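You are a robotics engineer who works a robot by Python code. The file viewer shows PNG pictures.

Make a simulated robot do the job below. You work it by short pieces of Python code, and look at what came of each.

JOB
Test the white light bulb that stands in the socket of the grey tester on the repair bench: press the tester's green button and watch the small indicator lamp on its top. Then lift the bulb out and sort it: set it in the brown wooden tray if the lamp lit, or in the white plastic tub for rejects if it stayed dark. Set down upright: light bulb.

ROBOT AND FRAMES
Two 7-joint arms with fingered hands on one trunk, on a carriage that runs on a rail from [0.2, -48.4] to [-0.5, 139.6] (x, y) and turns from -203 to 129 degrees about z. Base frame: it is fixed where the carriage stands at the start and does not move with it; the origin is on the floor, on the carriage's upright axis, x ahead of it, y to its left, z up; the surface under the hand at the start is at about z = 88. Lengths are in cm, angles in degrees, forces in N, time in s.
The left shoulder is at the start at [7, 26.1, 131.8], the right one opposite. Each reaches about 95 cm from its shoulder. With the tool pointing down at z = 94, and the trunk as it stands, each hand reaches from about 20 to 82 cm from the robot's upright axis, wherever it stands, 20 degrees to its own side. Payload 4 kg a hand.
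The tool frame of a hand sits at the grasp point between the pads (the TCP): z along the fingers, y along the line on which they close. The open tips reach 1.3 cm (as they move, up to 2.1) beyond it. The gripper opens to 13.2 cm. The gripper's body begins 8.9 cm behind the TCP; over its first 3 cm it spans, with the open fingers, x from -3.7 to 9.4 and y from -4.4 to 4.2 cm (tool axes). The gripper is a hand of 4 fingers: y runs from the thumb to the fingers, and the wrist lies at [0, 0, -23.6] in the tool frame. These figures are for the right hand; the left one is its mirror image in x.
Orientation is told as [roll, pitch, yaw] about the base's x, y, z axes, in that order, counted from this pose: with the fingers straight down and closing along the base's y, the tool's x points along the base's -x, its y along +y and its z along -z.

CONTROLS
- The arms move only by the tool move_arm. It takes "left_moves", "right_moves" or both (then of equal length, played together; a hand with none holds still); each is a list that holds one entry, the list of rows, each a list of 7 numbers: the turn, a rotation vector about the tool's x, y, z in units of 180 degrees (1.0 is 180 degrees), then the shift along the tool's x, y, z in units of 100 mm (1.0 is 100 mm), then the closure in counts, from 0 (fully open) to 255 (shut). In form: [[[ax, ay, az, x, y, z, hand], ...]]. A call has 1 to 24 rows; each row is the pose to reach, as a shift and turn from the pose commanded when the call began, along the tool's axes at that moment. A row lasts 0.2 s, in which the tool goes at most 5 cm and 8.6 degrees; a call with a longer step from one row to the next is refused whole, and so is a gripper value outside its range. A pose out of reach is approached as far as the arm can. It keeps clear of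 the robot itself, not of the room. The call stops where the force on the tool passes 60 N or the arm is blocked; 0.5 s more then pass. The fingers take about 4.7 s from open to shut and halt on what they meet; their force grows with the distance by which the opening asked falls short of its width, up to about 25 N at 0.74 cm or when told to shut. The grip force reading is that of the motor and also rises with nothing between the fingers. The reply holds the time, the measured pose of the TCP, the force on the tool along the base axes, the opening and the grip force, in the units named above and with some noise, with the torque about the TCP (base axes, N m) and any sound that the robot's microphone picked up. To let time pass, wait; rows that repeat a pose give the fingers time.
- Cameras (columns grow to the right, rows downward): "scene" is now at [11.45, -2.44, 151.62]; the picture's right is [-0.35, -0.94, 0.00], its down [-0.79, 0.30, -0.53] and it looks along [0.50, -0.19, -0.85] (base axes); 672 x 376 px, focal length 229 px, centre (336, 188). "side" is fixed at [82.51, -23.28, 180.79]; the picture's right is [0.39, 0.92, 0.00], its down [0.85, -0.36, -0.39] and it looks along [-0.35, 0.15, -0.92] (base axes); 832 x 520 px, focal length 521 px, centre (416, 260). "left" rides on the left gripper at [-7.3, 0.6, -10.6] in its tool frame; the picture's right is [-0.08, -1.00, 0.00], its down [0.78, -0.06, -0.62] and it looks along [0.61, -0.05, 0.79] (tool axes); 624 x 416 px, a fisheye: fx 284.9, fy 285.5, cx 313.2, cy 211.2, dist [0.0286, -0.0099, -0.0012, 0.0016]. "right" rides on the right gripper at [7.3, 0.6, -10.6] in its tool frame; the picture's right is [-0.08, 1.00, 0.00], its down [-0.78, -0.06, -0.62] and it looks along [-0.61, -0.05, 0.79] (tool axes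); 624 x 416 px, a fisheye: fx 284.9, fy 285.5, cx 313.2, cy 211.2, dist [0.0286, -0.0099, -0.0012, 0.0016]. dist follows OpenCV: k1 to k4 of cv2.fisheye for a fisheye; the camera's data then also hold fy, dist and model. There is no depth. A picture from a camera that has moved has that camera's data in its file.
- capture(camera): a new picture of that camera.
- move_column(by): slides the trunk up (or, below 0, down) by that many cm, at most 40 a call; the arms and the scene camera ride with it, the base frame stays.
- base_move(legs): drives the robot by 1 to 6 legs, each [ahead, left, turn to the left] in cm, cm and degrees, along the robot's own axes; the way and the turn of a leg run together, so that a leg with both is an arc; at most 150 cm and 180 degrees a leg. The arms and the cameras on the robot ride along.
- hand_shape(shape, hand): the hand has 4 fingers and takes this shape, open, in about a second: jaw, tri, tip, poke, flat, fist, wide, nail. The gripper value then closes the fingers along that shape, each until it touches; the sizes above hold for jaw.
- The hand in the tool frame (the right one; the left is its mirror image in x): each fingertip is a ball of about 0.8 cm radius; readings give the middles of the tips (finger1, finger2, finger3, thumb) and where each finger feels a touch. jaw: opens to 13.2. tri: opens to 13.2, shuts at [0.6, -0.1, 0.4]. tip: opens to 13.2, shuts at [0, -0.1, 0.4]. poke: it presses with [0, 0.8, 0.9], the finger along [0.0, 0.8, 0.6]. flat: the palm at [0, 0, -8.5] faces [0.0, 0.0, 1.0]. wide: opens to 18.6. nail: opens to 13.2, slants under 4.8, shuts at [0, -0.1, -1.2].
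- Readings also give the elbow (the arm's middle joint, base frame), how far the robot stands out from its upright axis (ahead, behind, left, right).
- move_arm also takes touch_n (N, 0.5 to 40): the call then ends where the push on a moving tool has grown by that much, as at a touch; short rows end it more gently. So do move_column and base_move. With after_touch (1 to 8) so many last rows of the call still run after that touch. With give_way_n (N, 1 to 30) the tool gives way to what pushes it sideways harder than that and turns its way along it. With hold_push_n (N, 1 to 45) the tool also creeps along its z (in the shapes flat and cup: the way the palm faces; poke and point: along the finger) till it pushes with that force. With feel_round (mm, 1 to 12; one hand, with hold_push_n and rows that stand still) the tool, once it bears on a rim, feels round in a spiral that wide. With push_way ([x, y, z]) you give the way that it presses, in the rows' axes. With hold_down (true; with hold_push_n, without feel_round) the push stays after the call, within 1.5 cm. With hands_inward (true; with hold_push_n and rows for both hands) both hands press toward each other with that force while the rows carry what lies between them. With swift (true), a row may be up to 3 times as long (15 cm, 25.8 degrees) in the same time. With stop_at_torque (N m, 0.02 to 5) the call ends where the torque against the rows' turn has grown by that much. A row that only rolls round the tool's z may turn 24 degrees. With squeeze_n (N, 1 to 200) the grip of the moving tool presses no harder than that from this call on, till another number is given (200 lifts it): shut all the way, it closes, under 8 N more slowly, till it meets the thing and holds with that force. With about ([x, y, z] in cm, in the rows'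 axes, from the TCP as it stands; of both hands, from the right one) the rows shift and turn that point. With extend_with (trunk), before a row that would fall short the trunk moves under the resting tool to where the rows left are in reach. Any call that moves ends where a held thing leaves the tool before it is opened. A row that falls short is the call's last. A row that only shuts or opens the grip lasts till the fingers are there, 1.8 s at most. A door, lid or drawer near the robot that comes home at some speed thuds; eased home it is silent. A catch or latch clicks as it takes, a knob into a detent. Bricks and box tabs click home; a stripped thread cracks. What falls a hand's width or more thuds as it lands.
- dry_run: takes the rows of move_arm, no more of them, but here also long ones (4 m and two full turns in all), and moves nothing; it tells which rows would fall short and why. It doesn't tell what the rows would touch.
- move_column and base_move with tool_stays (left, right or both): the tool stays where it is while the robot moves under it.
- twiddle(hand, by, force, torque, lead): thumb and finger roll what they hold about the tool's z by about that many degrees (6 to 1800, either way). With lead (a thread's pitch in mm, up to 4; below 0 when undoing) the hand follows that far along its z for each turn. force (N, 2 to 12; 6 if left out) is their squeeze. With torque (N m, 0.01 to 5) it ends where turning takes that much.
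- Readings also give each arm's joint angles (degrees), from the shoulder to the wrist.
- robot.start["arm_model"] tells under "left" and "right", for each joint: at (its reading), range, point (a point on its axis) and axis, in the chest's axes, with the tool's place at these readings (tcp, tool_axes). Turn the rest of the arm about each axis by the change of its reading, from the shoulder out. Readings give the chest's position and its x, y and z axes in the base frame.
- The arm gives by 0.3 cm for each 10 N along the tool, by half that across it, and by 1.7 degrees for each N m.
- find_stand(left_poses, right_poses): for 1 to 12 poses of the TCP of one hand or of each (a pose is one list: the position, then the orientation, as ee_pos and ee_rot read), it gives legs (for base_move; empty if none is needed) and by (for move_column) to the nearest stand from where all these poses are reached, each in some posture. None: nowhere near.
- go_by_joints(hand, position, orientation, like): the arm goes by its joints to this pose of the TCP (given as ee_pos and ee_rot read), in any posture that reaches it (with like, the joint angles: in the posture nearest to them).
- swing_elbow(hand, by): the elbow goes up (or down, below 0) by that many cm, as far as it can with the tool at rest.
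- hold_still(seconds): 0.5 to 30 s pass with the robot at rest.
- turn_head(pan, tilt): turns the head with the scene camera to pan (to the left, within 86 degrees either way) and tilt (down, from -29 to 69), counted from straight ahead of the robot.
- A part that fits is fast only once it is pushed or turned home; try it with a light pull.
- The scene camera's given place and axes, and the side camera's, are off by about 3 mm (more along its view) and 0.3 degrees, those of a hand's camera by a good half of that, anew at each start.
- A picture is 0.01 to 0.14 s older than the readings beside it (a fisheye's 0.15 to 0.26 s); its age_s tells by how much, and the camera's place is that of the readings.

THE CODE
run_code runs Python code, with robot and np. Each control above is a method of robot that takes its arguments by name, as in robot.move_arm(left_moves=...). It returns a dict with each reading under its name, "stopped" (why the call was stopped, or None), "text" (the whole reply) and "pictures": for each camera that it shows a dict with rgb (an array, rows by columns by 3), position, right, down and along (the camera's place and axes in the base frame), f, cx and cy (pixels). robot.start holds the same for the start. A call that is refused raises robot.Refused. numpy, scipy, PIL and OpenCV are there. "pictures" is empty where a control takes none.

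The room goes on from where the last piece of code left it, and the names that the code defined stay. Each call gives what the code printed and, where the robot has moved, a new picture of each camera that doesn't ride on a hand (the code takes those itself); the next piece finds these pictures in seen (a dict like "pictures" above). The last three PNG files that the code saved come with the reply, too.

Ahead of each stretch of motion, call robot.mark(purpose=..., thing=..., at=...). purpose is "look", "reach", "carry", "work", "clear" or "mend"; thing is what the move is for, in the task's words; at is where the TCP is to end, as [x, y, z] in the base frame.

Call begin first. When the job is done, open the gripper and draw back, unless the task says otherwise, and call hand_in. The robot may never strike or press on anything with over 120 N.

Request:
begin()

```text
The code runs in /workdir/runs/start0.
t: 0.0
left_ee_pos: [54.87, 10.71, 122.68]
left_ee_rot: [0.0, 0.0, 0.0]
left_wrist_force: [0.0, 0.1, -0.2]
left_moment: [-0.01, -0.02, 0.01]
left_opening: 13.18
left_finger_force: 0.1
left_shape: jaw
left_fingertips: [[-2.33, 7.41, 0.56], [-0.06, 7.37, 0.49], [2.23, 7.34, 0.55], [0.03, -7.55, 0.44]]
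left_joint angles: [98.8, 26.3, -80.1, 83.8, -83.4, 104.5, -31.0]
left_elbow: [41.18, 39.73, 137.63]
right_ee_pos: [42.15, -23.84, 128.16]
right_ee_rot: [0.1, -0.2, -0.1]
right_wrist_force: [-0.2, -0.1, 0.0]
right_moment: [-0.02, 0.02, 0.01]
right_opening: 13.16
right_finger_force: 0.1
right_shape: jaw
right_fingertips: [[2.25, 7.46, 0.47], [0.06, 7.28, 0.46], [-2.27, 7.4, 0.45], [-0.01, -7.46, 0.43]]
right_joint angles: [-18.3, 143.9, 27.4, 113.5, -42.7, 70.8, 127.7]
right_elbow: [19.32, -46.93, 160.35]
trunk travel left (down, up): [-79.6, 14.4]
robot x, y, heading: [-0.09, -0.01, 0.1]
stands out: [65.5, 21.8, 160.6, 69.4]
chest position: [0.07, 0.03, 131.8]
chest axes: [[1.0, 0.0, 0.0], [0.0, 1.0, 0.0], [0.0, 0.0, 1.0]]
head pan, tilt: [-20.7, 57.9]
at 0 s; pictures: scene, side
```

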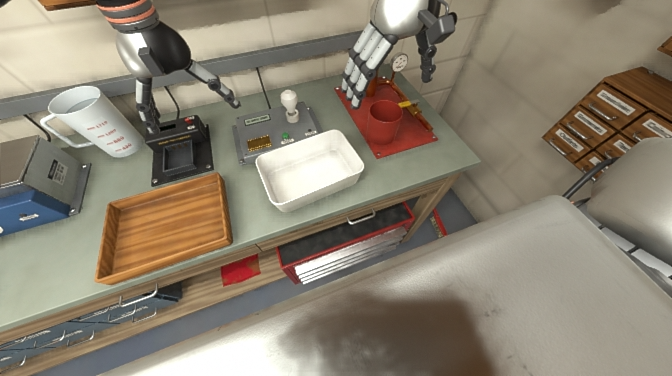

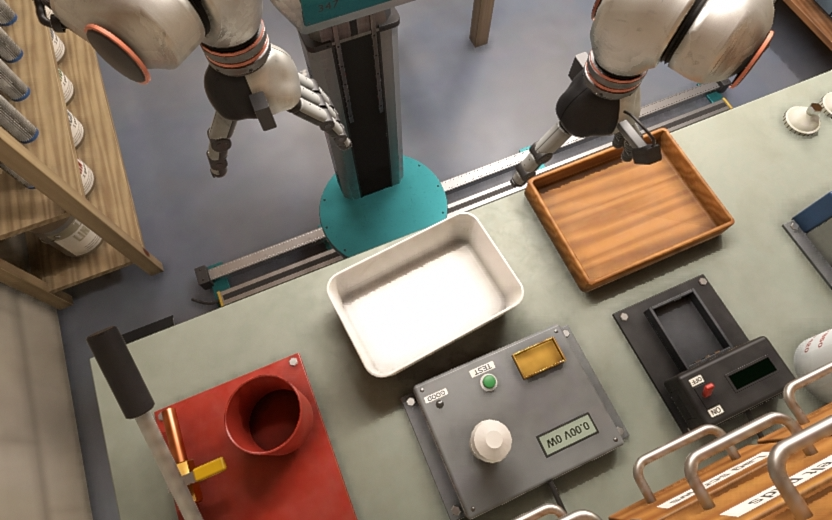

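```python
import numpy as np, cv2
from PIL import Image
print(robot.start.keys())
P=robot.start['pictures']
for k,v in P.items():
    print(k,{a:b for a,b in v.items() if a!='rgb'})
def crop(p,box,s,name):
    im=Image.fromarray(p['rgb']).crop(box)
    im=im.resize((im.width*s,im.height*s),Image.BICUBIC); im.save(name)
crop(P['scene'],(220,70,380,220),6,'a.png')
crop(P['side'],(390,310,640,520),4,'b.png')
print(robot.start['arm_model'])
```

```text
dict_keys(['stopped', 'text', 't', 'left_ee_pos', 'left_ee_rot', 'left_wrist_force', 'left_moment', 'left_opening', 'left_finger_force', 'left_shape', 'left_fingertips', 'left_joint angles', 'left_elbow', 'right_ee_pos', 'right_ee_rot', 'right_wrist_force', 'right_moment', 'right_opening', 'right_finger_force', 'right_shape', 'right_fingertips', 'right_joint angles', 'right_elbow', 'trunk travel left (down, up)', 'robot x, y, heading', 'stands out', 'chest position', 'chest axes', 'head pan, tilt', 'pictures', 'arm_model'])
scene {'position': array([ 11.45,  -2.44, 151.62]), 'right': array([-0.3542, -0.9352,  0.    ]), 'down': array([-0.7923,  0.3001, -0.5312]), 'along': array([ 0.4967, -0.1882, -0.8473]), 'f': 228.6, 'cx': 336.0, 'cy': 188.0, 'age_s': 0.031}
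right {'position': array([ 34.68, -23.22, 138.83]), 'right': array([0.0779, 0.997 , 0.0033]), 'down': array([ 0.7834, -0.0633,  0.6183]), 'along': array([ 0.6166, -0.0456, -0.786 ]), 'f': 284.9, 'cx': 313.2, 'cy': 211.2, 'fy': 285.5, 'dist': array([ 0.0286, -0.0099, -0.0012,  0.0016]), 'model': 'fisheye', 'age_s': 0.198}
left {'position': array([ 62.13,  11.25, 133.29]), 'right': array([ 7.76e-02, -9.97e-01,  1.00e-04]), 'down': array([-0.7842, -0.0609,  0.6176]), 'along': array([-0.6157, -0.048 , -0.7865]), 'f': 284.9, 'cx': 313.2, 'cy': 211.2, 'fy': 285.5, 'dist': array([ 0.0286, -0.0099, -0.0012,  0.0016]), 'model': 'fisheye', 'age_s': 0.206}
side {'position': array([ 82.51, -23.28, 180.79]), 'right': array([0.3929, 0.9196, 0.    ]), 'down': array([ 0.8483, -0.3625, -0.3859]), 'along': array([-0.3549,  0.1516, -0.9225]), 'f': 521.3, 'cx': 416.0, 'cy': 260.0, 'age_s': 0.031}
{'left': {'at': [98.77, 26.26, -80.07, 83.76, -83.45, 104.49, -30.95], 'range': [[-66.0, 170.0], [-23.0, 147.0], [-147.0, 147.0], [2.0, 144.0], [-164.0, 164.0], [-115.0, 115.0], [-172.0, 172.0]], 'point': [[7.0, 18.79, 0.0], [7.0, 26.1, 0.0], [16.91, 31.05, 1.53], [41.29, 39.82, 5.84], [49.18, 32.72, 8.83], [54.83, 10.73, 14.46], [54.83, 10.73, 8.96]], 'axis': [[0.0, -1.0, 0.0], [-0.1525, 0.0, 0.9883], [-0.8863, -0.4424, -0.1368], [0.2256, -0.1546, -0.9619], [-0.4983, 0.8301, -0.2503], [0.8574, 0.5146, -0.0002], [0.0001, 0.0002, 1.0]], 'slides': [False, False, False, False, False, False, False], 'tcp': [54.82, 10.73, -9.18], 'tool_axes': [[-1.0, -0.0004, 0.0001], [-0.0004, 1.0, -0.0002], [-0.0001, -0.0002, -1.0]]}, 'right': {'at': [-18.34, 143.95, 27.44, 113.54, -42.66, 70.79, 127.68], 'range': [[-66.0, 170.0], [-23.0, 147.0], [-147.0, 147.0], [2.0, 144.0], [-164.0, 164.0], [-115.0, 115.0], [-172.0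, 172.0]], 'point': [[7.0, -18.8, 0.0], [7.0, -26.11, 0.0], [9.84, -32.68, 8.58], [19.39, -46.87, 28.52], [29.2, -41.99, 27.25], [42.07, -23.9, 19.92], [42.08, -23.89, 14.42]], 'axis': [[0.0, -1.0, 0.0], [-0.9492, 0.0, 0.3147], [0.2544, -0.5885, 0.7674], [-0.2731, 0.7175, 0.6408], [0.7489, 0.5767, -0.3265], [-0.61, 0.7924, 0.0004], [0.0019, 0.0019, -1.0]], 'slides': [False, False, False, False, False, False, False], 'tcp': [42.12, -23.86, -3.72], 'tool_axes': [[-1.0, 0.0015, -0.0019], [0.0015, 1.0, 0.0019], [0.0019, 0.0019, -1.0]]}}
at 0 s; pictures: a.png, b.png
```

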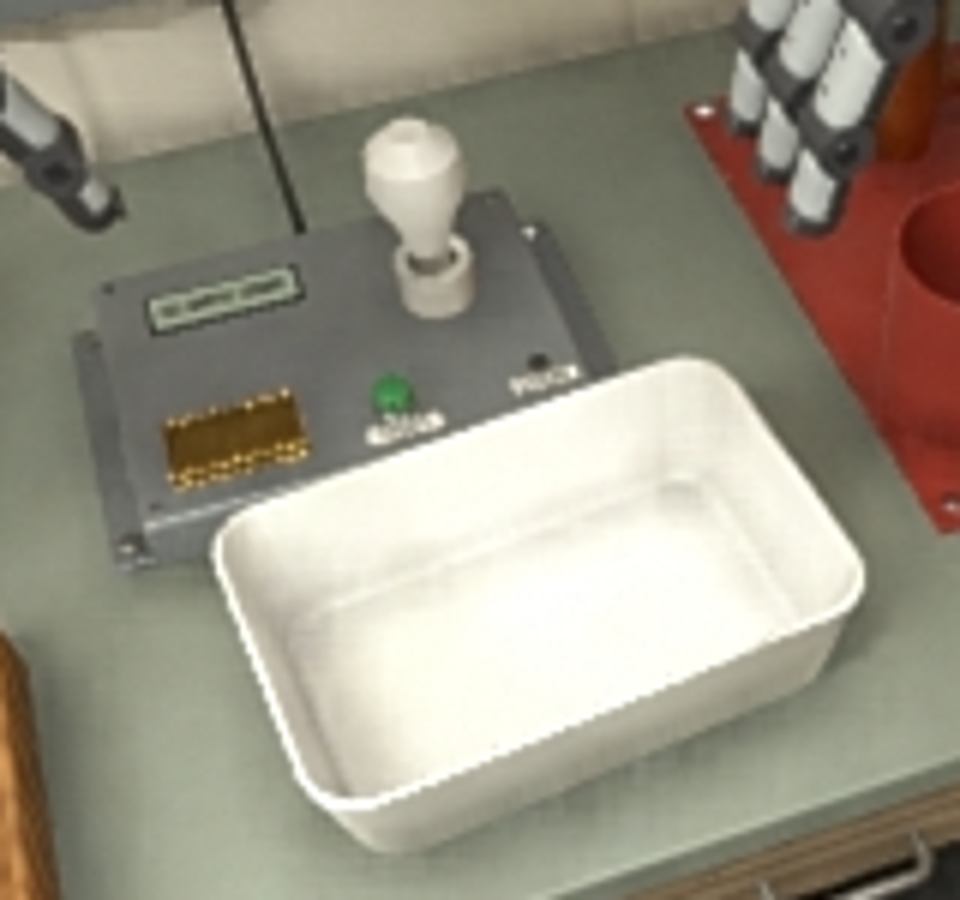

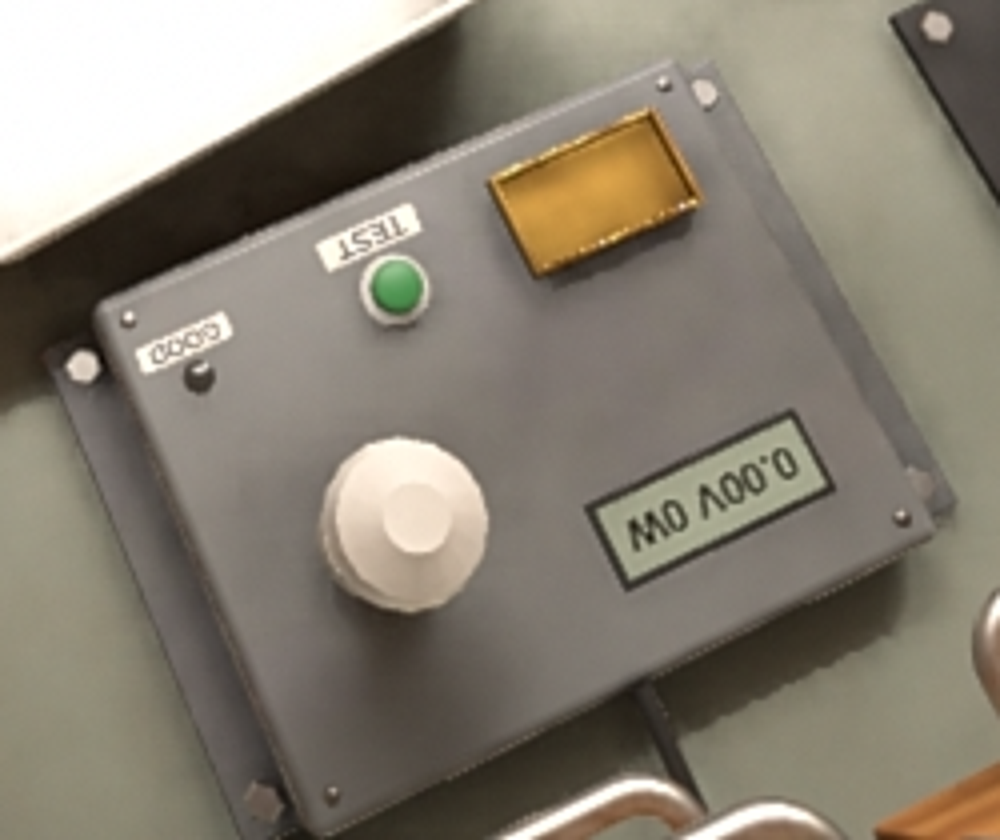

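```python
def ray(p,u,v):
    if p.get('model')=='fisheye':
        K=np.array([[p['f'],0,p['cx']],[0,p['fy'],p['cy']],[0,0,1]])
        x,y=cv2.fisheye.undistortPoints(np.array([[[u,v]]],float),K,np.array(p['dist']))[0,0]
    else:
        x=(u-p['cx'])/p['f'];y=(v-p['cy'])/p['f']
    d=p['right']*x+p['down']*y+p['along']
    return np.array(p['position']),d/np.linalg.norm(d)
def proj(p,X):
    d=np.array(X,float)-p['position']
    c=np.array([d@p['right'],d@p['down'],d@p['along']])
    if p.get('model')=='fisheye':
        r=np.hypot(c[0],c[1]);th=np.arctan2(r,c[2]);k=p['dist']
        td=th*(1+k[0]*th**2+k[1]*th**4+k[2]*th**6+k[3]*th**8)
        return np.array([p['cx']+p['f']*td*c[0]/r,p['cy']+p['fy']*td*c[1]/r])
    return np.array([p['cx']+p['f']*c[0]/c[2],p['cy']+p['f']*c[1]/c[2]])
def tri(*rs):
    A=np.zeros((3,3));b=np.zeros(3)
    for o,d in rs:
        M=np.eye(3)-np.outer(d,d);A+=M;b+=M@o
    X=np.linalg.solve(A,b)
    return X.round(2),[round(float(np.linalg.norm(np.cross(X-o,d))),2) for o,d in rs]
def atz(p,u,v,z):
    o,d=ray(p,u,v);return (o+d*(z-o[2])/d[2]).round(2)
sc,sd=P['scene'],P['side']
A=lambda x,y:ray(sc,220+x/6-.5,70+y/6-.5)
B=lambda x,y:ray(sd,390+x/4-.5,310+y/4-.5)
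print('button',tri(A(392,390),B(397,286)))
print('lamp',tri(A(538,360),B(199,376)))
print('bulb top',tri(A(408,133),B(417,517)))
print('screw',tri(A(108,289),B(902,517)))
print('screw2',tri(A(155,506),B(663,84)))
print('bolt',tri(A(130,548),B(704,92)))
print('bolt2',tri(A(531,233),B(262,801)))
print('disp',tri(A(225,298),B(710,499)))
for k in ('left','right'):
    Image.fromarray(P[k]['rgb']).resize((1248,832),Image.BICUBIC).save(k+'.png')
```

```text
button (array([73.51, -6.34, 92.73]), [0.1, 0.1])
lamp (array([ 73.53, -15.36,  92.05]), [0.09, 0.09])
bulb top (array([ 82.07, -11.33, 103.06]), [0.17, 0.17])
screw (array([89.74,  8.46, 91.76]), [0.18, 0.18])
screw2 (array([70.18,  8.36, 91.98]), [0.09, 0.09])
bolt (array([70.76, 10.94, 88.68]), [0.21, 0.21])
bolt2 (array([ 89.25, -19.41,  88.51]), [0.02, 0.02])
disp (array([86.07,  1.62, 91.9 ]), [0.19, 0.19])
at 0 s; pictures: left.png, right.png
```

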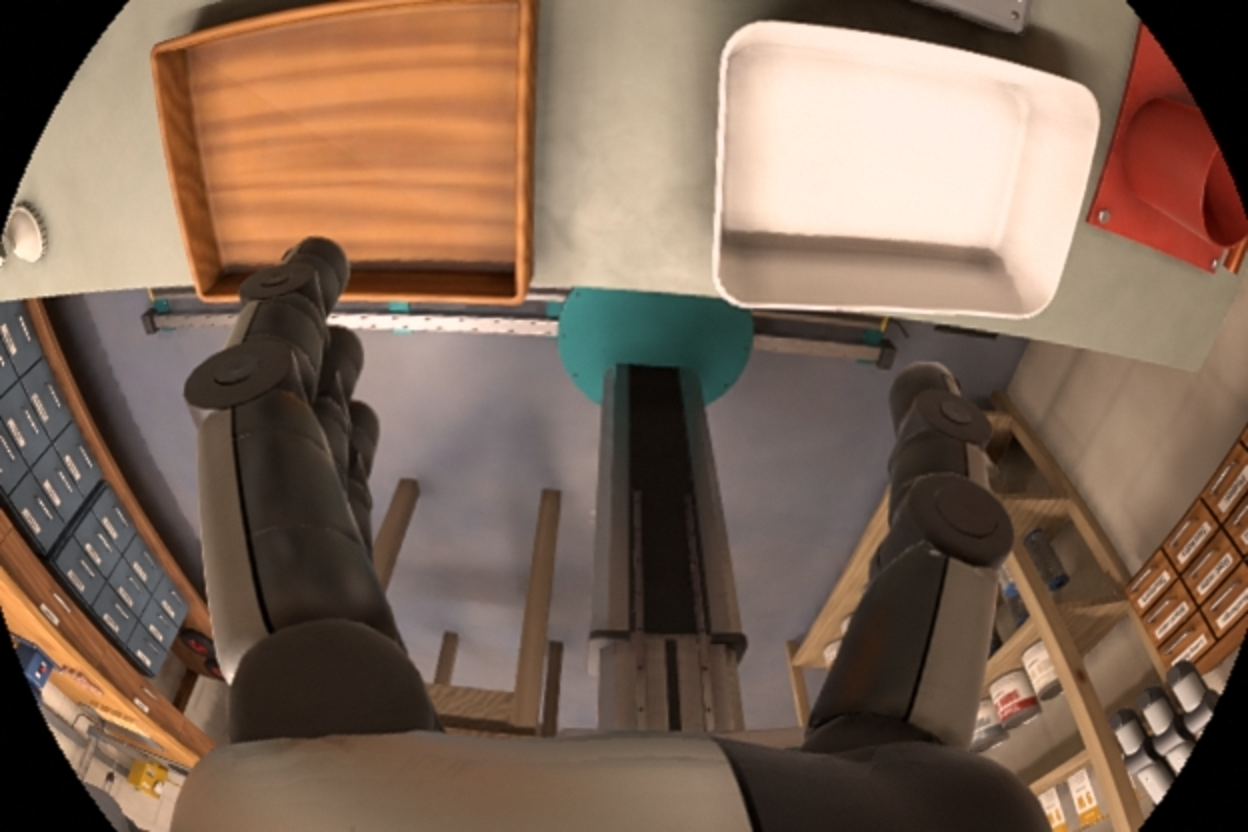

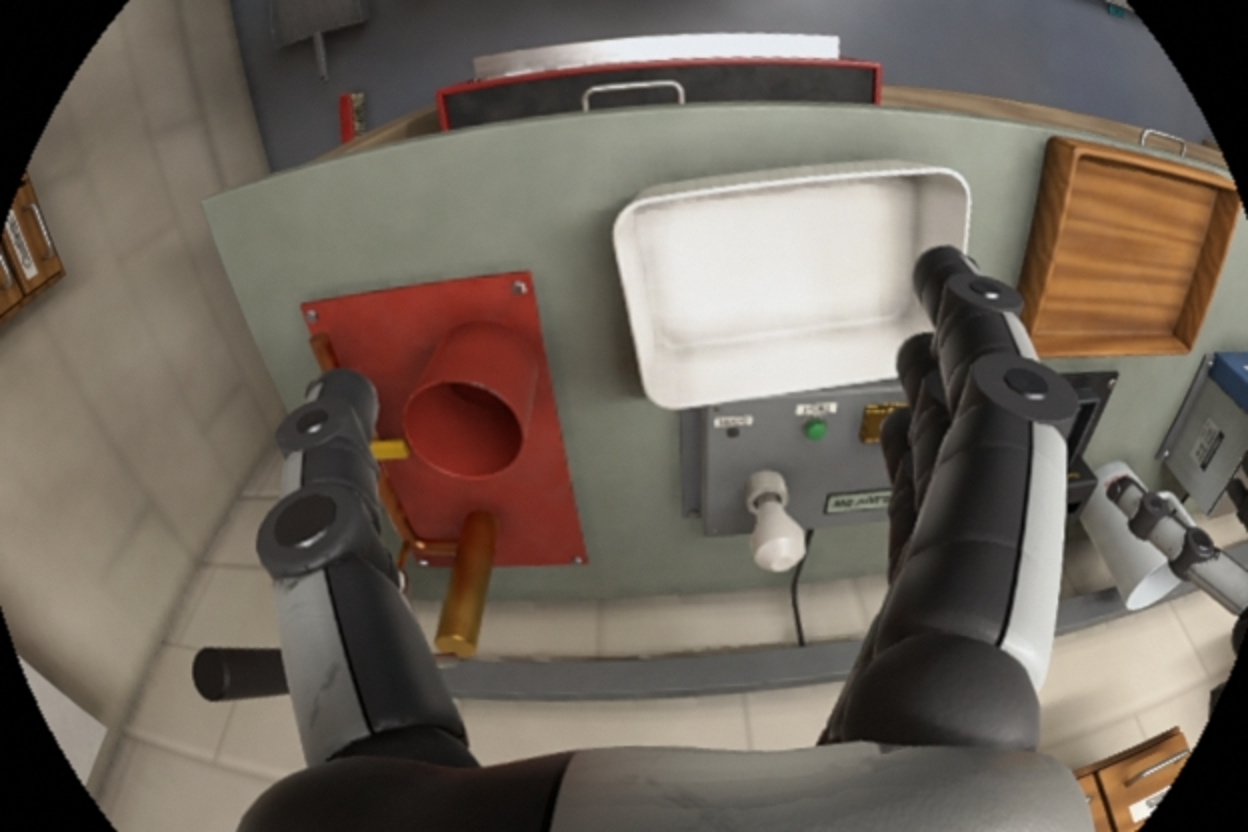

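```python
rt,lf=P['right'],P['left']
crop(rt,(330,185,460,300),8,'a.png')
crop(rt,(500,330,624,416),8,'b.png')
crop(sd,(300,100,832,520),2,'c.png')
```

```text
at 0 s; pictures: a.png, b.png, c.png
```

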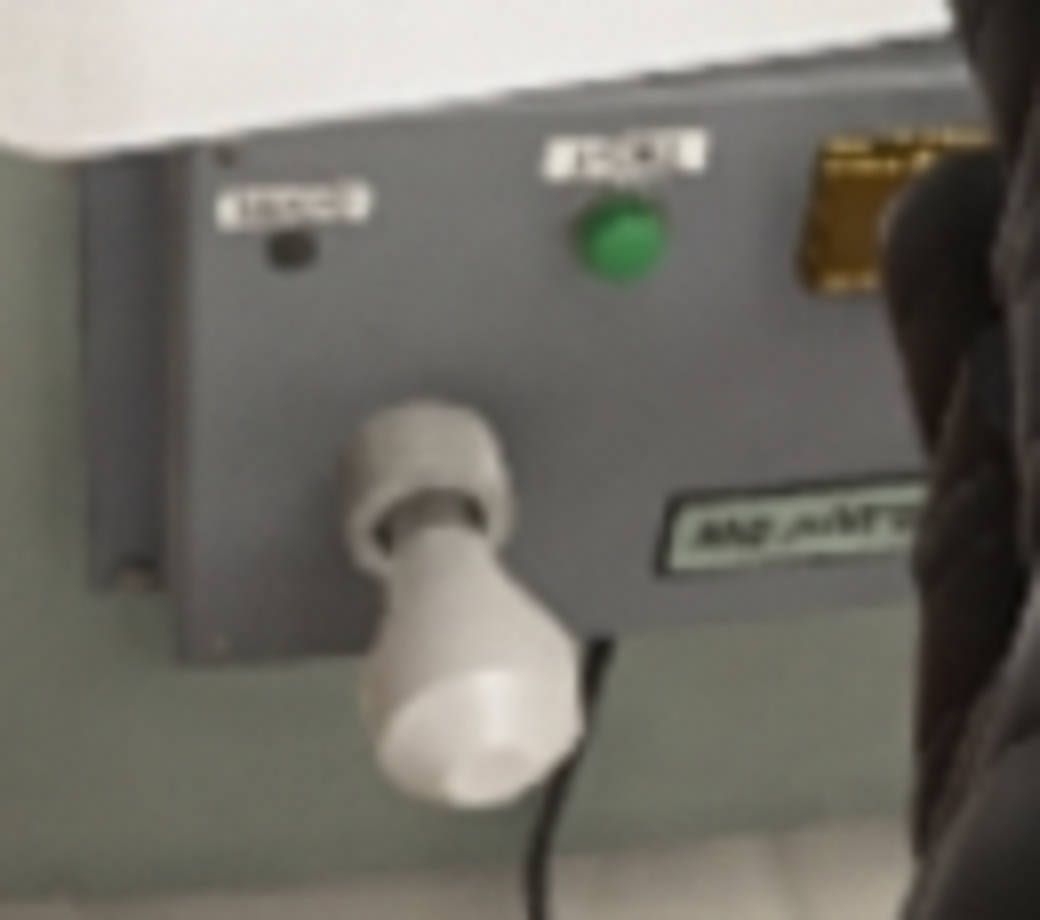

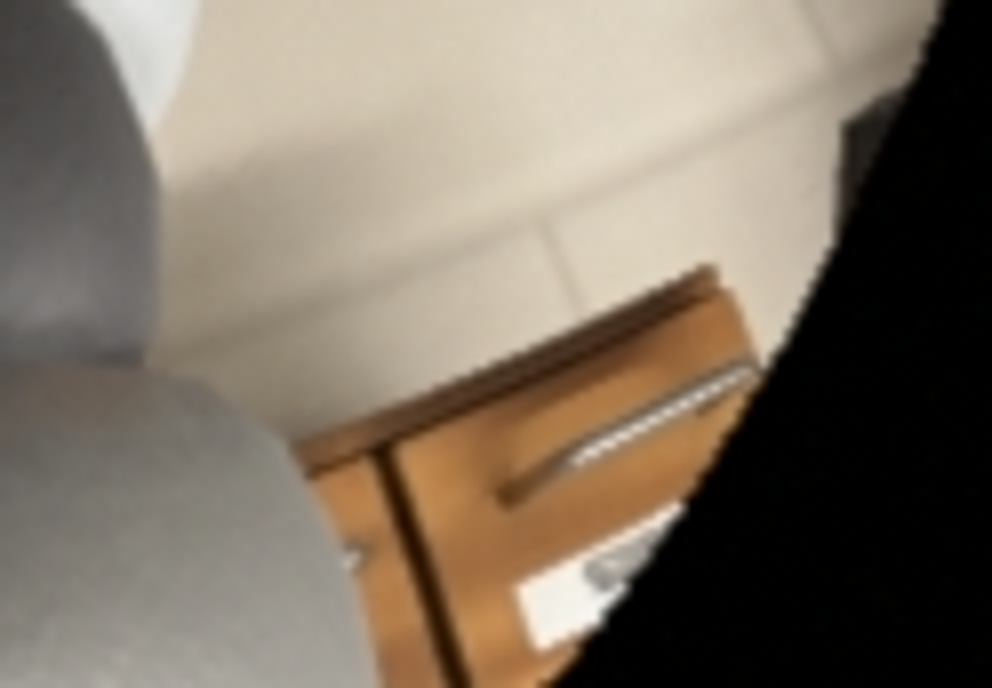

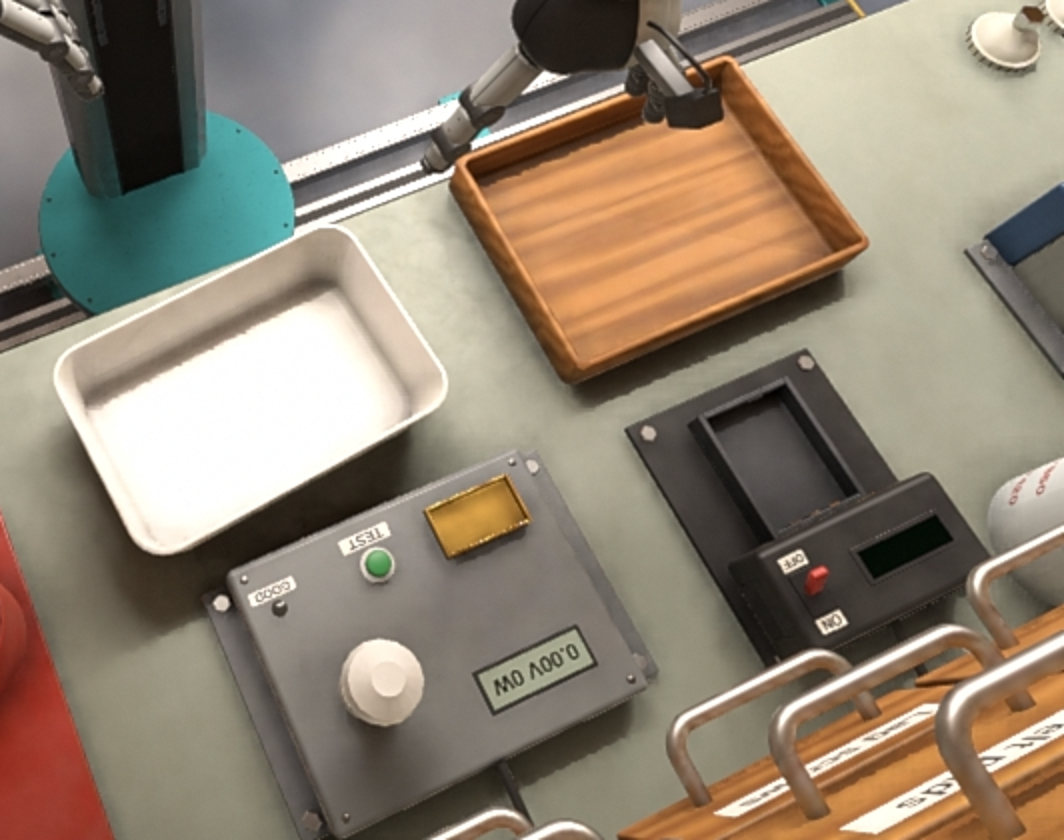

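```python
C=lambda x,y:ray(rt,330+x/8-.5,185+y/8-.5)
D=lambda x,y:ray(sd,300+x/2-.5,100+y/2-.5)
R2=lambda x,y:ray(rt,x/2-.5,y/2-.5)
L2=lambda x,y:ray(lf,x/2-.5,y/2-.5)
print('button',tri(A(392,390),B(397,286),C(625,243)))
print('lamp',tri(A(538,360),B(199,376),C(292,250)))
print('bulb top',tri(A(408,133),B(417,517),C(495,768)))
print('socket top',tri(A(432,260),C(430,522)))
print('tub corners')
print(tri(A(222,530),D(440,398),L2(735,35)))
print(tri(A(335,800),D(340,230),L2(725,298),R2(958,176)))
print(tri(A(860,590),D(60,368),L2(1045,310),R2(622,212)))
print(tri(A(700,362),D(148,548),L2(1090,95),R2(655,400)))
print('tray corners')
print(tri(ray(sc,219,173),D(572,372)))
print(tri(ray(sc,108,204),D(864,243),L2(156,50)))
print(tri(ray(sc,97,281),D(726,60),L2(202,298)))
print(tri(ray(sc,230,243),D(455,165),L2(522,300),R2(1055,140)))
def atx(r,x):
    o,d=r;return (o+d*(x-o[0])/d[0]).round(1)
E=lambda x,y:ray(rt,500+x/8-.5,330+y/8-.5)
for x in (85,88,90,92,95):
    print(x,atx(E(712,268),x),atx(E(300,445),x),atx(D(622,836),x),atx(D(920,680),x), atx(ray(sc,42,6),x),atx(ray(sc,95,1),x))
# wall
print(atz(sc,300,85,88),atz(sc,200,105,88))
# bulb profile
ax=np.array([82.0,-11.35])
def prof(r):
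    o,d=r
    t=((ax-o[:2])@d[:2])/(d[:2]@d[:2]);X=o+t*d
    return round(X[2],2), round(float(np.cross(d[:2]/np.linalg.norm(d[:2]),X[:2]-ax)),2)
for q in [(362,700),(582,690),(388,570),(490,545),(345,510),(512,500)]: print(q,prof(C(*q)))
for q in [(363,172),(467,168),(403,240),(448,235),(396,262),(470,255)]: print(q,prof(A(*q)))
for z in (100,101,102): print(z,atz(sd,390+405/4-.5,310+524/4-.5,z))
```

```text
button (array([73.4 , -6.15, 92.88]), [0.29, 0.19, 0.41])
lamp (array([ 73.45, -15.16,  92.16]), [0.26, 0.16, 0.38])
bulb top (array([ 81.95, -11.09, 103.27]), [0.41, 0.19, 0.5])
socket top (array([ 80.41, -11.14,  95.66]), [0.15, 0.15])
tub corners
(array([63.31,  4.51, 95.71]), [0.19, 0.28, 0.27])
(array([45.19,  2.9 , 96.25]), [0.37, 0.41, 0.09, 0.38])
(array([ 47.96, -24.87,  96.28]), [0.18, 0.2, 0.48, 0.45])
(array([ 65.92, -23.13,  95.92]), [0.1, 0.57, 0.51, 0.22])
tray corners
(array([65.01, 17.47, 92.04]), [0.05, 0.05])
(array([64.81, 49.13, 92.46]), [0.28, 0.24, 0.16])
(array([41.9 , 48.87, 92.53]), [0.5, 0.19, 0.35])
(array([41.14, 18.08, 90.45]), [0.57, 0.55, 0.37, 0.46])
85 [ 85.   29.9 131.1] [ 85.   14.5 130.9] [ 85.  -19.6 167.6] [ 85.  -15.2 167.4] [ 85.   33.6 131.9] [ 85.   24.3 131.6]
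88 [ 88.   33.1 130.7] [ 88.   16.7 130.5] [ 88.  -15.1 151.8] [ 88.   -5.6 151.2] [ 88.   35.1 131.1] [ 88.   25.4 130.8]
90 [ 90.   35.2 130.4] [ 90.   18.2 130.2] [ 90.  -12.1 141.2] [ 90.    0.9 140.5] [ 90.   36.  130.6] [ 90.   26.1 130.3]
92 [ 92.   37.3 130. ] [ 92.   19.7 129.8] [ 92.   -9.1 130.7] [ 92.    7.3 129.7] [ 92.  37. 130.] [ 92.   26.9 129.7]
95 [ 95.   40.5 129.6] [ 95.   22.  129.4] [ 95.   -4.6 114.8] [ 95.   17.  113.6] [ 95.   38.5 129.2] [ 95.   28.  128.9]
[106.62 -20.87  88.  ] [108.19  22.76  88.  ]
(362, 700) (np.float64(100.3), -2.3)
(582, 690) (np.float64(101.85), 3.46)
(388, 570) (np.float64(95.91), -0.86)
(490, 545) (np.float64(96.0), 2.1)
(345, 510) (np.float64(93.3), -1.69)
(512, 500) (np.float64(94.64), 3.04)
(363, 172) (np.float64(101.1), 2.83)
(467, 168) (np.float64(100.36), -3.11)
(403, 240) (np.float64(96.0), 1.44)
(448, 235) (np.float64(95.85), -1.3)
(396, 262) (np.float64(94.51), 2.15)
(470, 255) (np.float64(94.18), -2.41)
100 [ 82.14 -11.2  100.  ]
101 [ 82.14 -11.35 101.  ]
102 [ 82.15 -11.5  102.  ]
at 0 s; pictures: none, as the robot has not moved
```

```python
from scipy.spatial.transform import Rotation as Rot, Slerp
from scipy.interpolate import CubicSpline
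R0=np.diag([-1.,1,-1])
def RM(rpy): return Rot.from_euler('xyz',rpy,degrees=True).as_matrix()@R0
def RPY(R): return Rot.from_matrix(R@R0.T).as_euler('xyz',degrees=True)
last=robot.start
cmd={h:(np.array(last[h+'_ee_pos'],float),RM(last[h+'_ee_rot'])) for h in ('left','right')}
grip={'left':0,'right':0}
def row(h,p,R,g):
    p0,Rc=cmd[h]
    return [*(Rot.from_matrix(Rc.T@R).as_rotvec()/np.pi).tolist(),*((Rc.T@(np.array(p)-p0))/10).tolist(),float(g)]
def bez(pts,s):
    pts=[np.array(q,float) for q in pts]
    while len(pts)>1: pts=[(1-s)*a+s*b for a,b in zip(pts[:-1],pts[1:])]
    return pts[0]
def plan(h,pts,R=None,g=None,v=3.5,w=6.5,n=None,nmin=3):
    p0,Rc=cmd[h]
    R=Rc if R is None else R
    g=grip[h] if g is None else g
    ss=np.linspace(0,1,300);cv=np.array([bez([p0]+list(pts),s) for s in ss])
    L=np.r_[0,np.cumsum(np.linalg.norm(np.diff(cv,axis=0),axis=1))]
    rv=Rot.from_matrix(Rc.T@R).as_rotvec()
    if n is None: n=int(min(24,max(nmin,np.ceil(1.5*L[-1]/v),np.ceil(1.5*np.degrees(np.linalg.norm(rv))/w))))
    out=[]
    for i in range(1,n+1):
        t=i/n;s=3*t*t-2*t**3
        p=np.array([np.interp(s*L[-1],L,cv[:,k]) for k in range(3)])
        out.append((p,Rc@Rot.from_rotvec(rv*s).as_matrix(),grip[h]+(g-grip[h])*t))
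    return out
def show(r,h='right'):
    print('t',r['t'],'stopped',r['stopped'])
    for k in r:
        if (k.startswith(h) ) or 'sound' in k: print(' ',k,r[k])
def run(paths,dry=False,**kw):
    global last
    args={h+'_moves':[[row(h,*q) for q in pa]] for h,pa in paths.items()}
    if dry: return robot.dry_run(**args)
    r=robot.move_arm(**args,**kw);last=r
    for h,pa in paths.items():
        grip[h]=pa[-1][2]
        cmd[h]=(pa[-1][0],pa[-1][1]) if not r['stopped'] else (np.array(r[h+'_ee_pos'],float),RM(r[h+'_ee_rot']))
    return r
btn=np.array([73.47,-6.28,92.8])
Rb=RM([0,-17,12])
tipc=np.array([0,.8,.5])
pb=btn+[0,0,.8]-Rb@tipc
print(pb)
print(run({'right':plan('right',[pb])if 0 else plan('right',[pb-[0,0,.6]],Rb)},dry=True)['text'])
for t in (20,25,30):
    print(t,run({'right':plan('right',[[82.1,-11.3,100.5]],RM([0,-t,12]))},dry=True)['text'])
```

```text
[73.49333801 -7.09291183 94.07815238]
right hand would fall short: row 11, 12, 13, 14, 15, 16, 17, 18, 19, 20, 21, 22 (row 11: joint 1, 2 at its end (1 is at the shoulder); short by 1.2 cm and 0.0 degrees; another posture of the arm reaches the last pose; with extend_with the robot looks for a place from which the rows are in reach)
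right fingertips at the last pose, as now bent (base frame): [[69.8, -0.3, 92.2], [72.0, 0.2, 92.9], [74.1, 0.6, 93.6], [75.1, -14.4, 93.0]]
20 right hand would fall short: row 11, 12, 13, 14, 15, 16, 17, 18, 19, 20, 21, 22 (row 11: joint 1, 2 at its end (1 is at the shoulder); short by 0.4 cm and 0.0 degrees; another posture of the arm reaches the last pose; with extend_with the robot looks for a place from which the rows are in reach)
right fingertips at the last pose, as now bent (base frame): [[78.5, -4.5, 99.1], [80.6, -4.0, 99.9], [82.8, -3.6, 100.7], [83.7, -18.6, 100.0]]
25 right hand would fall short: row 12, 13, 14, 15, 16, 17, 18, 19, 20, 21, 22 (row 12: joint 1, 2 at its end (1 is at the shoulder); short by 2.8 cm and 1.0 degrees; another posture of the arm reaches the last pose; with extend_with the robot looks for a place from which the rows are in reach)
right fingertips at the last pose, as now bent (base frame): [[78.6, -4.5, 99.0], [80.7, -4.0, 99.9], [82.7, -3.6, 100.9], [83.7, -18.6, 100.0]]
30 right hand would fall short: row 12, 13, 14, 15, 16, 17, 18, 19, 20, 21, 22 (row 12: joint 1, 2 at its end (1 is at the shoulder); short by 1.8 cm and 1.0 degrees; another posture of the arm reaches the last pose; with extend_with the robot looks for a place from which the rows are in reach)
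right fingertips at the last pose, as now bent (base frame): [[78.8, -4.4, 98.8], [80.7, -4.0, 100.0], [82.7, -3.6, 101.1], [83.8, -18.6, 100.0]]
at 0 s; pictures: scene, side
```

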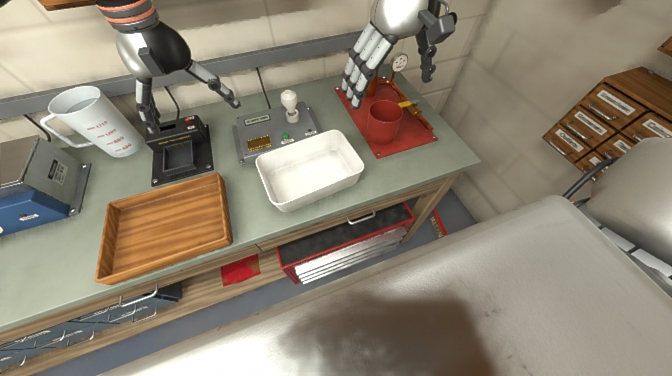

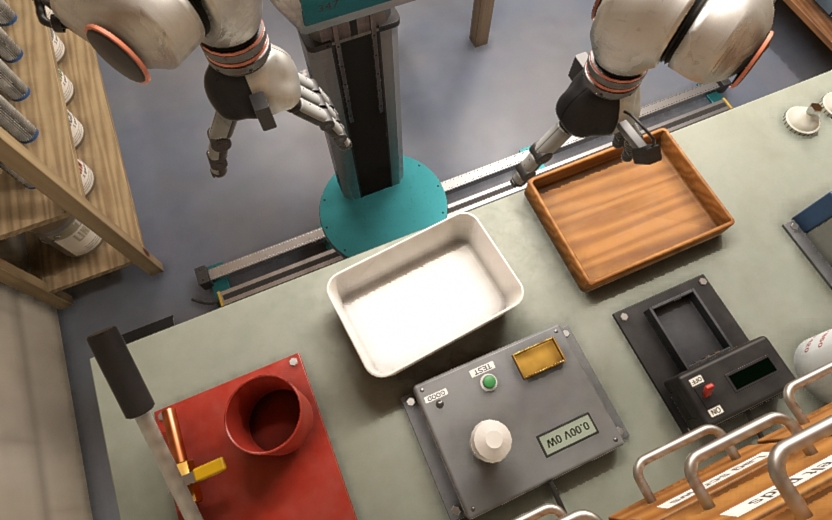

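```python
from scipy.optimize import least_squares
AM=robot.start['arm_model'];chest=np.array(robot.start['chest position'])
def fk(h,q,full=False):
    m=AM[h];R=np.eye(3);t=np.zeros(3);pts=[]
    for i in range(7):
        a=np.array(m['axis'][i]);a=a/np.linalg.norm(a);p=np.array(m['point'][i])
        pts.append(R@p+t+chest)
        Ri=Rot.from_rotvec(a*np.radians(q[i]-m['at'][i])).as_matrix()
        t=R@(p-Ri@p)+t;R=R@Ri
    X=R@np.array(m['tcp'])+t+chest;Rt=R@np.array(m['tool_axes']).T
    return (X,Rt,pts) if full else (X,Rt)
def ik(h,p,R,q0,reg=0.003):
    rg=np.array(AM[h]['range'])
    def f(q):
        X,Rt=fk(h,q)
        return np.r_[X-p,np.degrees(Rot.from_matrix(Rt@R.T).as_rotvec())*.5,reg*(q-q0)]
    s=least_squares(f,np.clip(q0,rg[:,0]+3.1,rg[:,1]-3.1),bounds=(rg[:,0]+3,rg[:,1]-3))
    return s.x,np.linalg.norm(s.fun[:6])
np.set_printoptions(precision=2,suppress=True,linewidth=160)
q0=np.array(AM['right']['at'])
for name,p,R in [('btn',pb,Rb),('bulb',[82.1,-11.3,100.5],RM([0,-25,12])),('tub',[56,-10,97],RM([0,-25,12])),('tray',[53,28,97],RM([0,-25,45]))]:
    for qq in (q0,np.array([-60,110,0,45,-40,60,100.]),np.array([90,50,-80,45,-40,60,100.]),np.array([20,80,-40,45,-40,60,100.]),np.array([60,40,-40,45,-90,60,100.])):
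        q,e=ik('right',np.array(p),R,qq);print(name,q,round(e,2),fk('right',q,True)[2][3])
for t,y in ((25,-25),(35,-25)):
    print(run({'left':plan('left',[pb],RM([0,-t,y]))},dry=True)['text'])
for t,y in ((40,-26),(50,-26)):
    print(run({'left':plan('left',[[82.1,-11.3,100.5]],RM([0,-t,y]))},dry=True)['text'])
```

```text
btn [-63.   144.    37.86  95.17 -74.3   26.58 123.59] 20.16 [ 36.06 -46.42 143.79]
btn [-63.   144.    37.85  95.17 -74.28  26.58 123.58] 20.16 [ 36.06 -46.42 143.79]
btn [  86.98   10.06 -114.49   49.11  -84.08   54.15  119.2 ] 0.0 [ 44.13 -29.79 128.52]
btn [  73.9    12.34  -81.38   49.97 -113.02   68.47  117.15] 0.0 [ 42.8  -31.01 121.96]
btn [  68.86   11.64  -69.2    50.94 -123.17   73.44  114.81] 0.0 [ 42.05 -30.73 119.45]
bulb [-63.   144.    39.47  86.31 -70.96  25.03 115.56] 18.46 [ 36.07 -46.37 143.85]
bulb [-63.   144.    39.47  86.31 -70.95  25.02 115.55] 18.46 [ 36.07 -46.37 143.85]
bulb [  88.49    9.51 -112.28   34.97  -78.25   51.67  104.33] 0.0 [ 44.25 -29.39 129.61]
bulb [  80.14   10.69  -82.46   35.18 -106.12   60.97  104.02] 0.0 [ 43.77 -29.94 125.82]
bulb [  75.24    9.97  -65.79   36.36 -120.97   66.03  102.22] 0.0 [ 43.36 -29.71 123.55]
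tub [ -63.    144.     43.68  113.79 -107.1    35.81  161.6 ] 9.4 [ 36.09 -46.23 144.04]
tub [ -63.    144.     43.68  113.79 -107.09   35.81  161.59] 9.4 [ 36.09 -46.23 144.04]
tub [  81.36   32.9   -96.36  104.82 -123.1    70.15  156.91] 0.0 [ 39.61 -43.71 126.49]
tub [  55.54   31.77  -63.57  106.6  -136.09   87.9   140.84] 0.0 [ 35.19 -43.31 114.18]
tub [  55.2    31.67  -63.14  106.63 -136.3    88.12  140.59] 0.0 [ 35.11 -43.26 114.01]
tray [-63.   144.    54.34 118.45 -86.92  21.6  120.92] 35.66 [ 36.09 -45.92 144.53]
tray [-63.   144.    54.34 118.45 -86.89  21.6  120.9 ] 35.66 [ 36.09 -45.92 144.53]
tray [  84.81  -20.   -105.56   54.95 -101.09   54.91  126.52] 0.0 [ 40.83 -10.51 127.87]
tray [  72.54  -17.85  -85.83   56.49 -121.94   67.    121.73] 0.0 [ 40.05 -11.68 121.65]
tray [  67.62  -17.88  -78.29   57.43 -129.74   71.27  118.84] 0.0 [ 39.22 -11.72 119.23]
every row is in reach
left fingertips at the last pose, as now bent (base frame): [[78.7, -1.3, 94.6], [76.8, -0.4, 93.6], [74.9, 0.4, 92.6], [70.4, -14.0, 93.7]]
every row is in reach
left fingertips at the last pose, as now bent (base frame): [[78.5, -1.3, 95.0], [76.8, -0.5, 93.6], [75.1, 0.3, 92.3], [70.4, -14.1, 93.7]]
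every row is in reach
left fingertips at the last pose, as now bent (base frame): [[87.2, -5.5, 101.6], [85.6, -4.8, 100.1], [84.0, -4.0, 98.6], [79.0, -18.2, 100.2]]
every row is in reach
left fingertips at the last pose, as now bent (base frame): [[87.0, -5.4, 101.9], [85.6, -4.8, 100.1], [84.3, -4.1, 98.4], [79.0, -18.2, 100.2]]
at 0 s; pictures: scene, side
```

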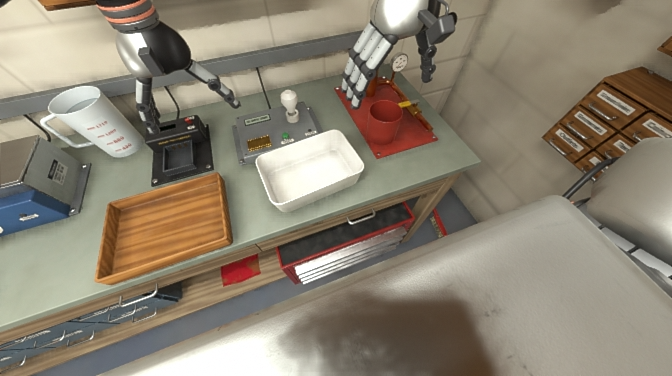

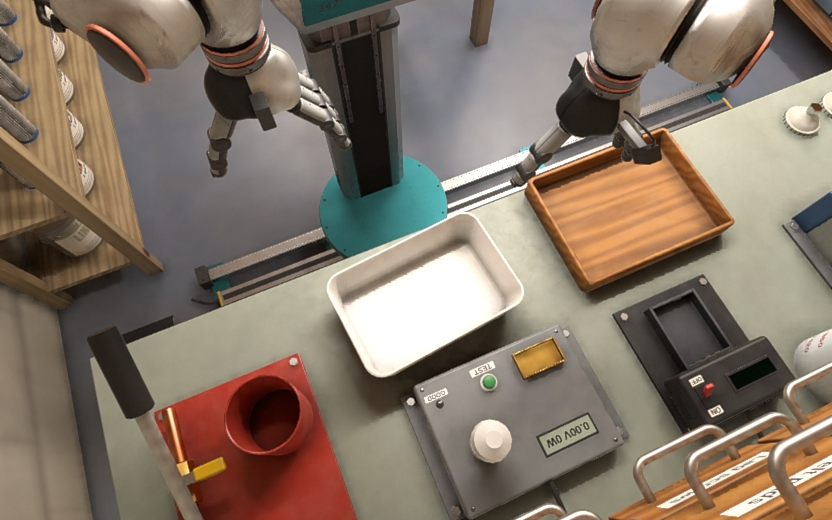

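```python
def cap(c,n=1):
    ps=[robot.capture(camera=c)['pictures'][c] for _ in range(n)]
    p=dict(ps[-1]);p['rgb']=np.mean([q['rgb'].astype(float) for q in ps],0).round().astype(np.uint8)
    for k in ('position','right','down','along'): p[k]=np.mean([q[k] for q in ps],0)
    return p
def projN(p,X):
    d=np.array(X,float)-p['position']
    a,b,c=d@p['right'],d@p['down'],d@p['along']
    if p.get('model')=='fisheye':
        r=np.hypot(a,b);th=np.arctan2(r,c);k=p['dist']
        td=th*(1+k[0]*th**2+k[1]*th**4+k[2]*th**6+k[3]*th**8)
        return np.stack([p['cx']+p['f']*td*a/r,p['cy']+p['fy']*td*b/r],-1)
    return np.stack([p['cx']+p['f']*a/c,p['cy']+p['f']*b/c],-1)
def rect(p,X,half=8,N=640):
    X=np.array(X,float);al=X-p['position'];dist=np.linalg.norm(al);al/=dist
    r=np.cross(al,[0,0,1.]);r/=np.linalg.norm(r);d=np.cross(al,r)
    g=(np.arange(N)-N/2)*2*half/N
    W=X+g[None,:,None]*r+g[:,None,None]*d
    uv=projN(p,W).astype(np.float32)
    im=cv2.remap(p['rgb'],uv[...,0],uv[...,1],cv2.INTER_CUBIC)
    return dict(rgb=im,position=p['position'],right=r,down=d,along=al,f=dist*N/2/half,cx=N/2,cy=N/2)
rt,sc,sd=cap('right',3),cap('scene',3),cap('side',3)
V=[rect(p,[82.1,-11.3,98]) for p in (rt,sc,sd)]
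for v in V: print(v['along'],v['right'])
Image.fromarray(np.hstack([v['rgb'] for v in V])).save('a.png')
print('pump handle',tri(ray(sd,105,335),R2(205,672)))
```

```text
[ 0.74  0.19 -0.64] [ 0.24 -0.97  0.  ]
[ 0.79 -0.1  -0.6 ] [-0.12 -0.99  0.  ]
[-0.    0.14 -0.99] [ 1.    0.03 -0.  ]
pump handle (array([ 57.51, -47.35, 128.73]), [0.17, 0.17])
at 0 s; pictures: a.png
```

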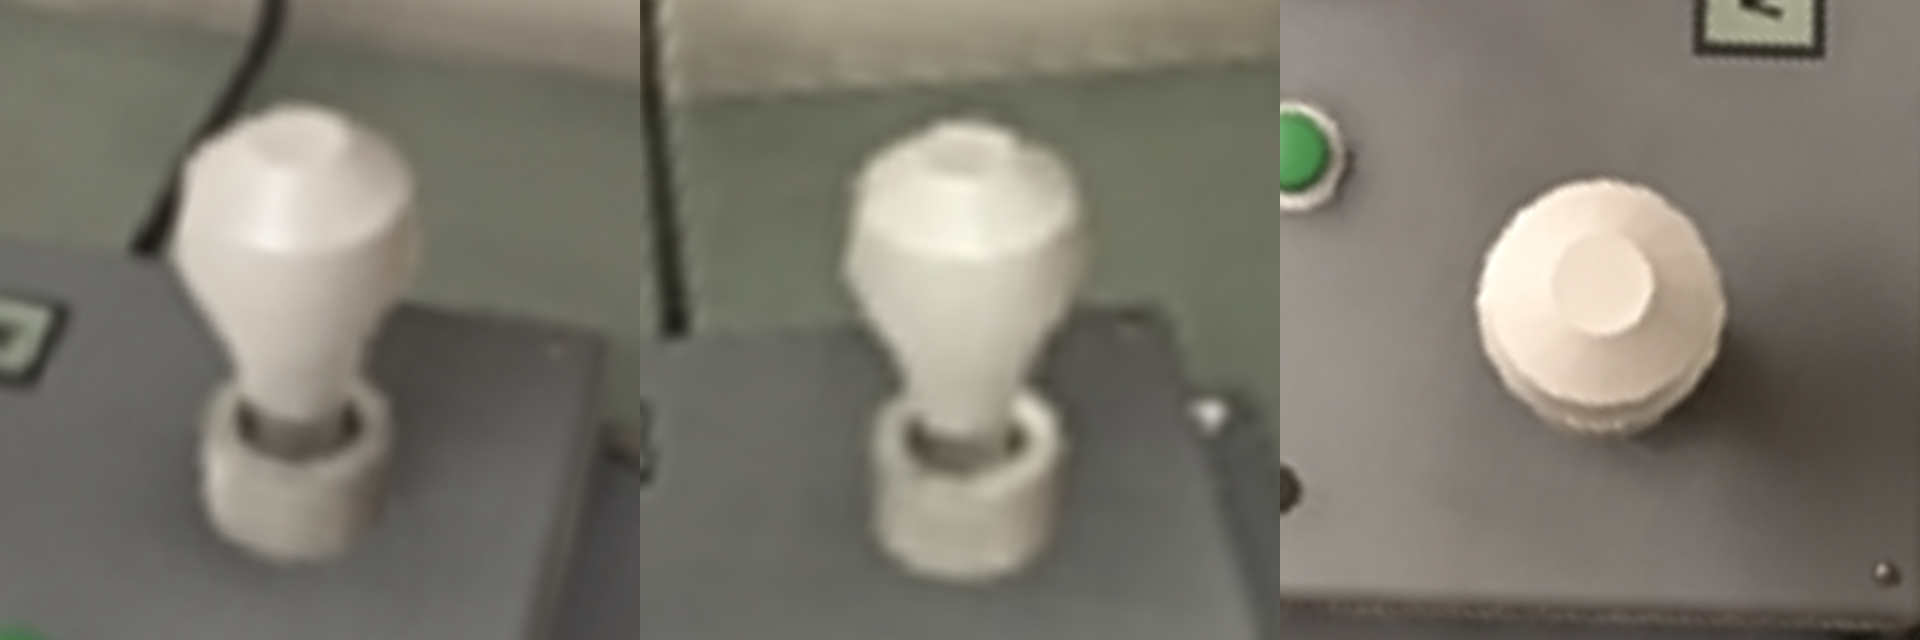

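```python
print('shelf foot',atz(sd,152,270,0),atz(sd,62,305,0))
print('bench corner',atz(sd,92,360,88),atz(sc,482,161,88))
print('right cabinet',tri(ray(sc,541,137),R2(25,178)),tri(ray(sc,541,137),R2(65,270)))
def legs_pose(dy,th,X):
    return Rot.from_euler('z',th,degrees=True).apply(X)+[0,dy,0]
ql=np.array(AM['left']['at'])
for dy,th in ((-12,-15),(-6,-20),(0,-25),(0,-22)):
    Z=Rot.from_euler('z',th,degrees=True).as_matrix()
    print('---',dy,th,'L',legs_pose(dy,th,cmd['left'][0]),'R',legs_pose(dy,th,cmd['right'][0]),'Relb',legs_pose(dy,th,[19.3,-46.9,160]))
    for name,p,R in [('btn',pb,RM([0,-15,-20])),('bulb',[82.1,-11.3,101],RM([0,-15,-20])),('above',[82.1,-11.3,109],RM([0,-15,-20])),('tub',[56,-10,97.5],RM([0,-15,-8])),('tray',[53,32,97.5],RM([0,-15,0]))]:
        q,e=ik('left',Z.T@(np.array(p)-[0,dy,0]),Z.T@R,ql);print(name,q,round(e,2))
    for nm,c in (('scene',sc),('right',rt)):
        c2=dict(c);c2['position']=legs_pose(dy,th,c['position'])
        for k in ('right','down','along'): c2[k]=Z@c[k]
        print(nm,projN(c2,[btn,[73.5,-15.3,92],[82,-11,100],[56,-10,89],[53,32,89]]).round().tolist())
print(robot.find_stand(left_poses=[[*pb,0,-15,-20],[82.1,-11.3,101,0,-15,-20],[56,-10,97.5,0,-15,-8],[53,32,97.5,0,-15,0]])['text'])
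```

```text
shelf foot [-22.01 -85.7    0.  ] [ -21.23 -118.64    0.  ]
bench corner [ 41.88 -68.86  88.  ] [ 40.97 -69.01  88.  ]
right cabinet (array([ 31.68, -64.82, 110.47]), [0.34, 0.34]) (array([  43.61, -101.21,   85.66]), [0.13, 0.13])
--- -12 -15 L [ 55.77 -15.86 122.68] R [ 34.54 -45.94 128.16] Relb [  6.5 -62.3 160. ]
btn [  76.96   34.81  -90.13   67.62 -104.89   65.9   -59.11] 0.0
bulb [ 82.8   20.03 -87.23  38.31 -98.06  70.3  -75.89] 0.0
above [ 89.14  21.04 -86.18  40.54 -96.98  77.15 -75.19] 0.0
tub [  78.54   38.68  -90.72  104.79 -115.28   80.69  -14.46] 0.0
tray [  82.61   99.51 -101.33  109.03 -102.48   58.62  -61.68] 0.0
scene [[194.0, 167.0], [222.0, 156.0], [188.0, 129.0], [230.0, 206.0], [72.0, 304.0]]
right [[525.0, 193.0], [492.0, 201.0], [519.0, 244.0], [508.0, 123.0], [623.0, 87.0]]
--- -6 -20 L [ 55.22 -14.7  122.68] R [ 31.45 -42.82 128.16] Relb [  2.1  -56.67 160.  ]
btn [  77.24   34.99  -90.5    68.53 -106.09   66.72  -53.02] 0.0
bulb [ 83.04  21.06 -87.71  39.36 -98.92  70.64 -70.58] 0.0
above [ 89.38  22.06 -86.64  41.54 -97.78  77.51 -70.08] 0.0
tub [  78.58   36.11  -90.56  103.   -115.53   82.44   -8.96] 0.0
tray [  82.51  102.37 -101.73  116.88 -107.34   60.4   -50.49] 0.0
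scene [[193.0, 168.0], [220.0, 156.0], [184.0, 131.0], [234.0, 204.0], [80.0, 313.0]]
right [[527.0, 192.0], [494.0, 202.0], [523.0, 243.0], [504.0, 124.0], [621.0, 74.0]]
--- 0 -25 L [ 54.26 -13.48 122.68] R [ 28.13 -39.42 128.16] Relb [ -2.33 -50.66 160.  ]
btn [  77.49   34.73  -90.7    68.03 -106.86   67.49  -48.02] 0.0
bulb [ 83.27  21.3  -88.09  38.36 -99.39  70.91 -66.62] 0.0
above [ 89.64  22.34 -87.08  40.59 -98.32  77.79 -66.22] 0.0
tub [  78.78   33.64  -90.46  100.01 -115.39   83.66   -4.66] 0.0
tray [  82.23  103.6  -102.02  123.57 -111.7    62.78  -39.14] 0.0
scene [[191.0, 169.0], [217.0, 155.0], [180.0, 131.0], [236.0, 200.0], [90.0, 319.0]]
right [[528.0, 192.0], [496.0, 205.0], [527.0, 243.0], [500.0, 128.0], [618.0, 64.0]]
--- 0 -22 L [ 54.89 -10.62 122.68] R [ 30.15 -37.89 128.16] Relb [  0.33 -50.71 160.  ]
btn [  77.71   29.72  -90.76   64.01 -106.39   67.41  -50.19] 0.0
bulb [ 83.41  14.64 -88.15  30.98 -98.41  70.43 -70.51] 0.01
above [ 89.76  15.85 -87.25  33.62 -97.5   77.19 -69.73] 0.0
tub [  79.14   29.53  -90.76   97.03 -115.11   83.22   -6.47] 0.0
tray [  81.62   98.25 -100.62  122.26 -111.57   63.65  -38.23] 0.0
scene [[203.0, 163.0], [229.0, 150.0], [194.0, 125.0], [245.0, 196.0], [101.0, 304.0]]
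right [[515.0, 197.0], [482.0, 209.0], [512.0, 249.0], [488.0, 131.0], [613.0, 73.0]]
legs: [[0.0, 0.0, -60.0]]
by: 0.0
at 0 s; pictures: scene, side
```

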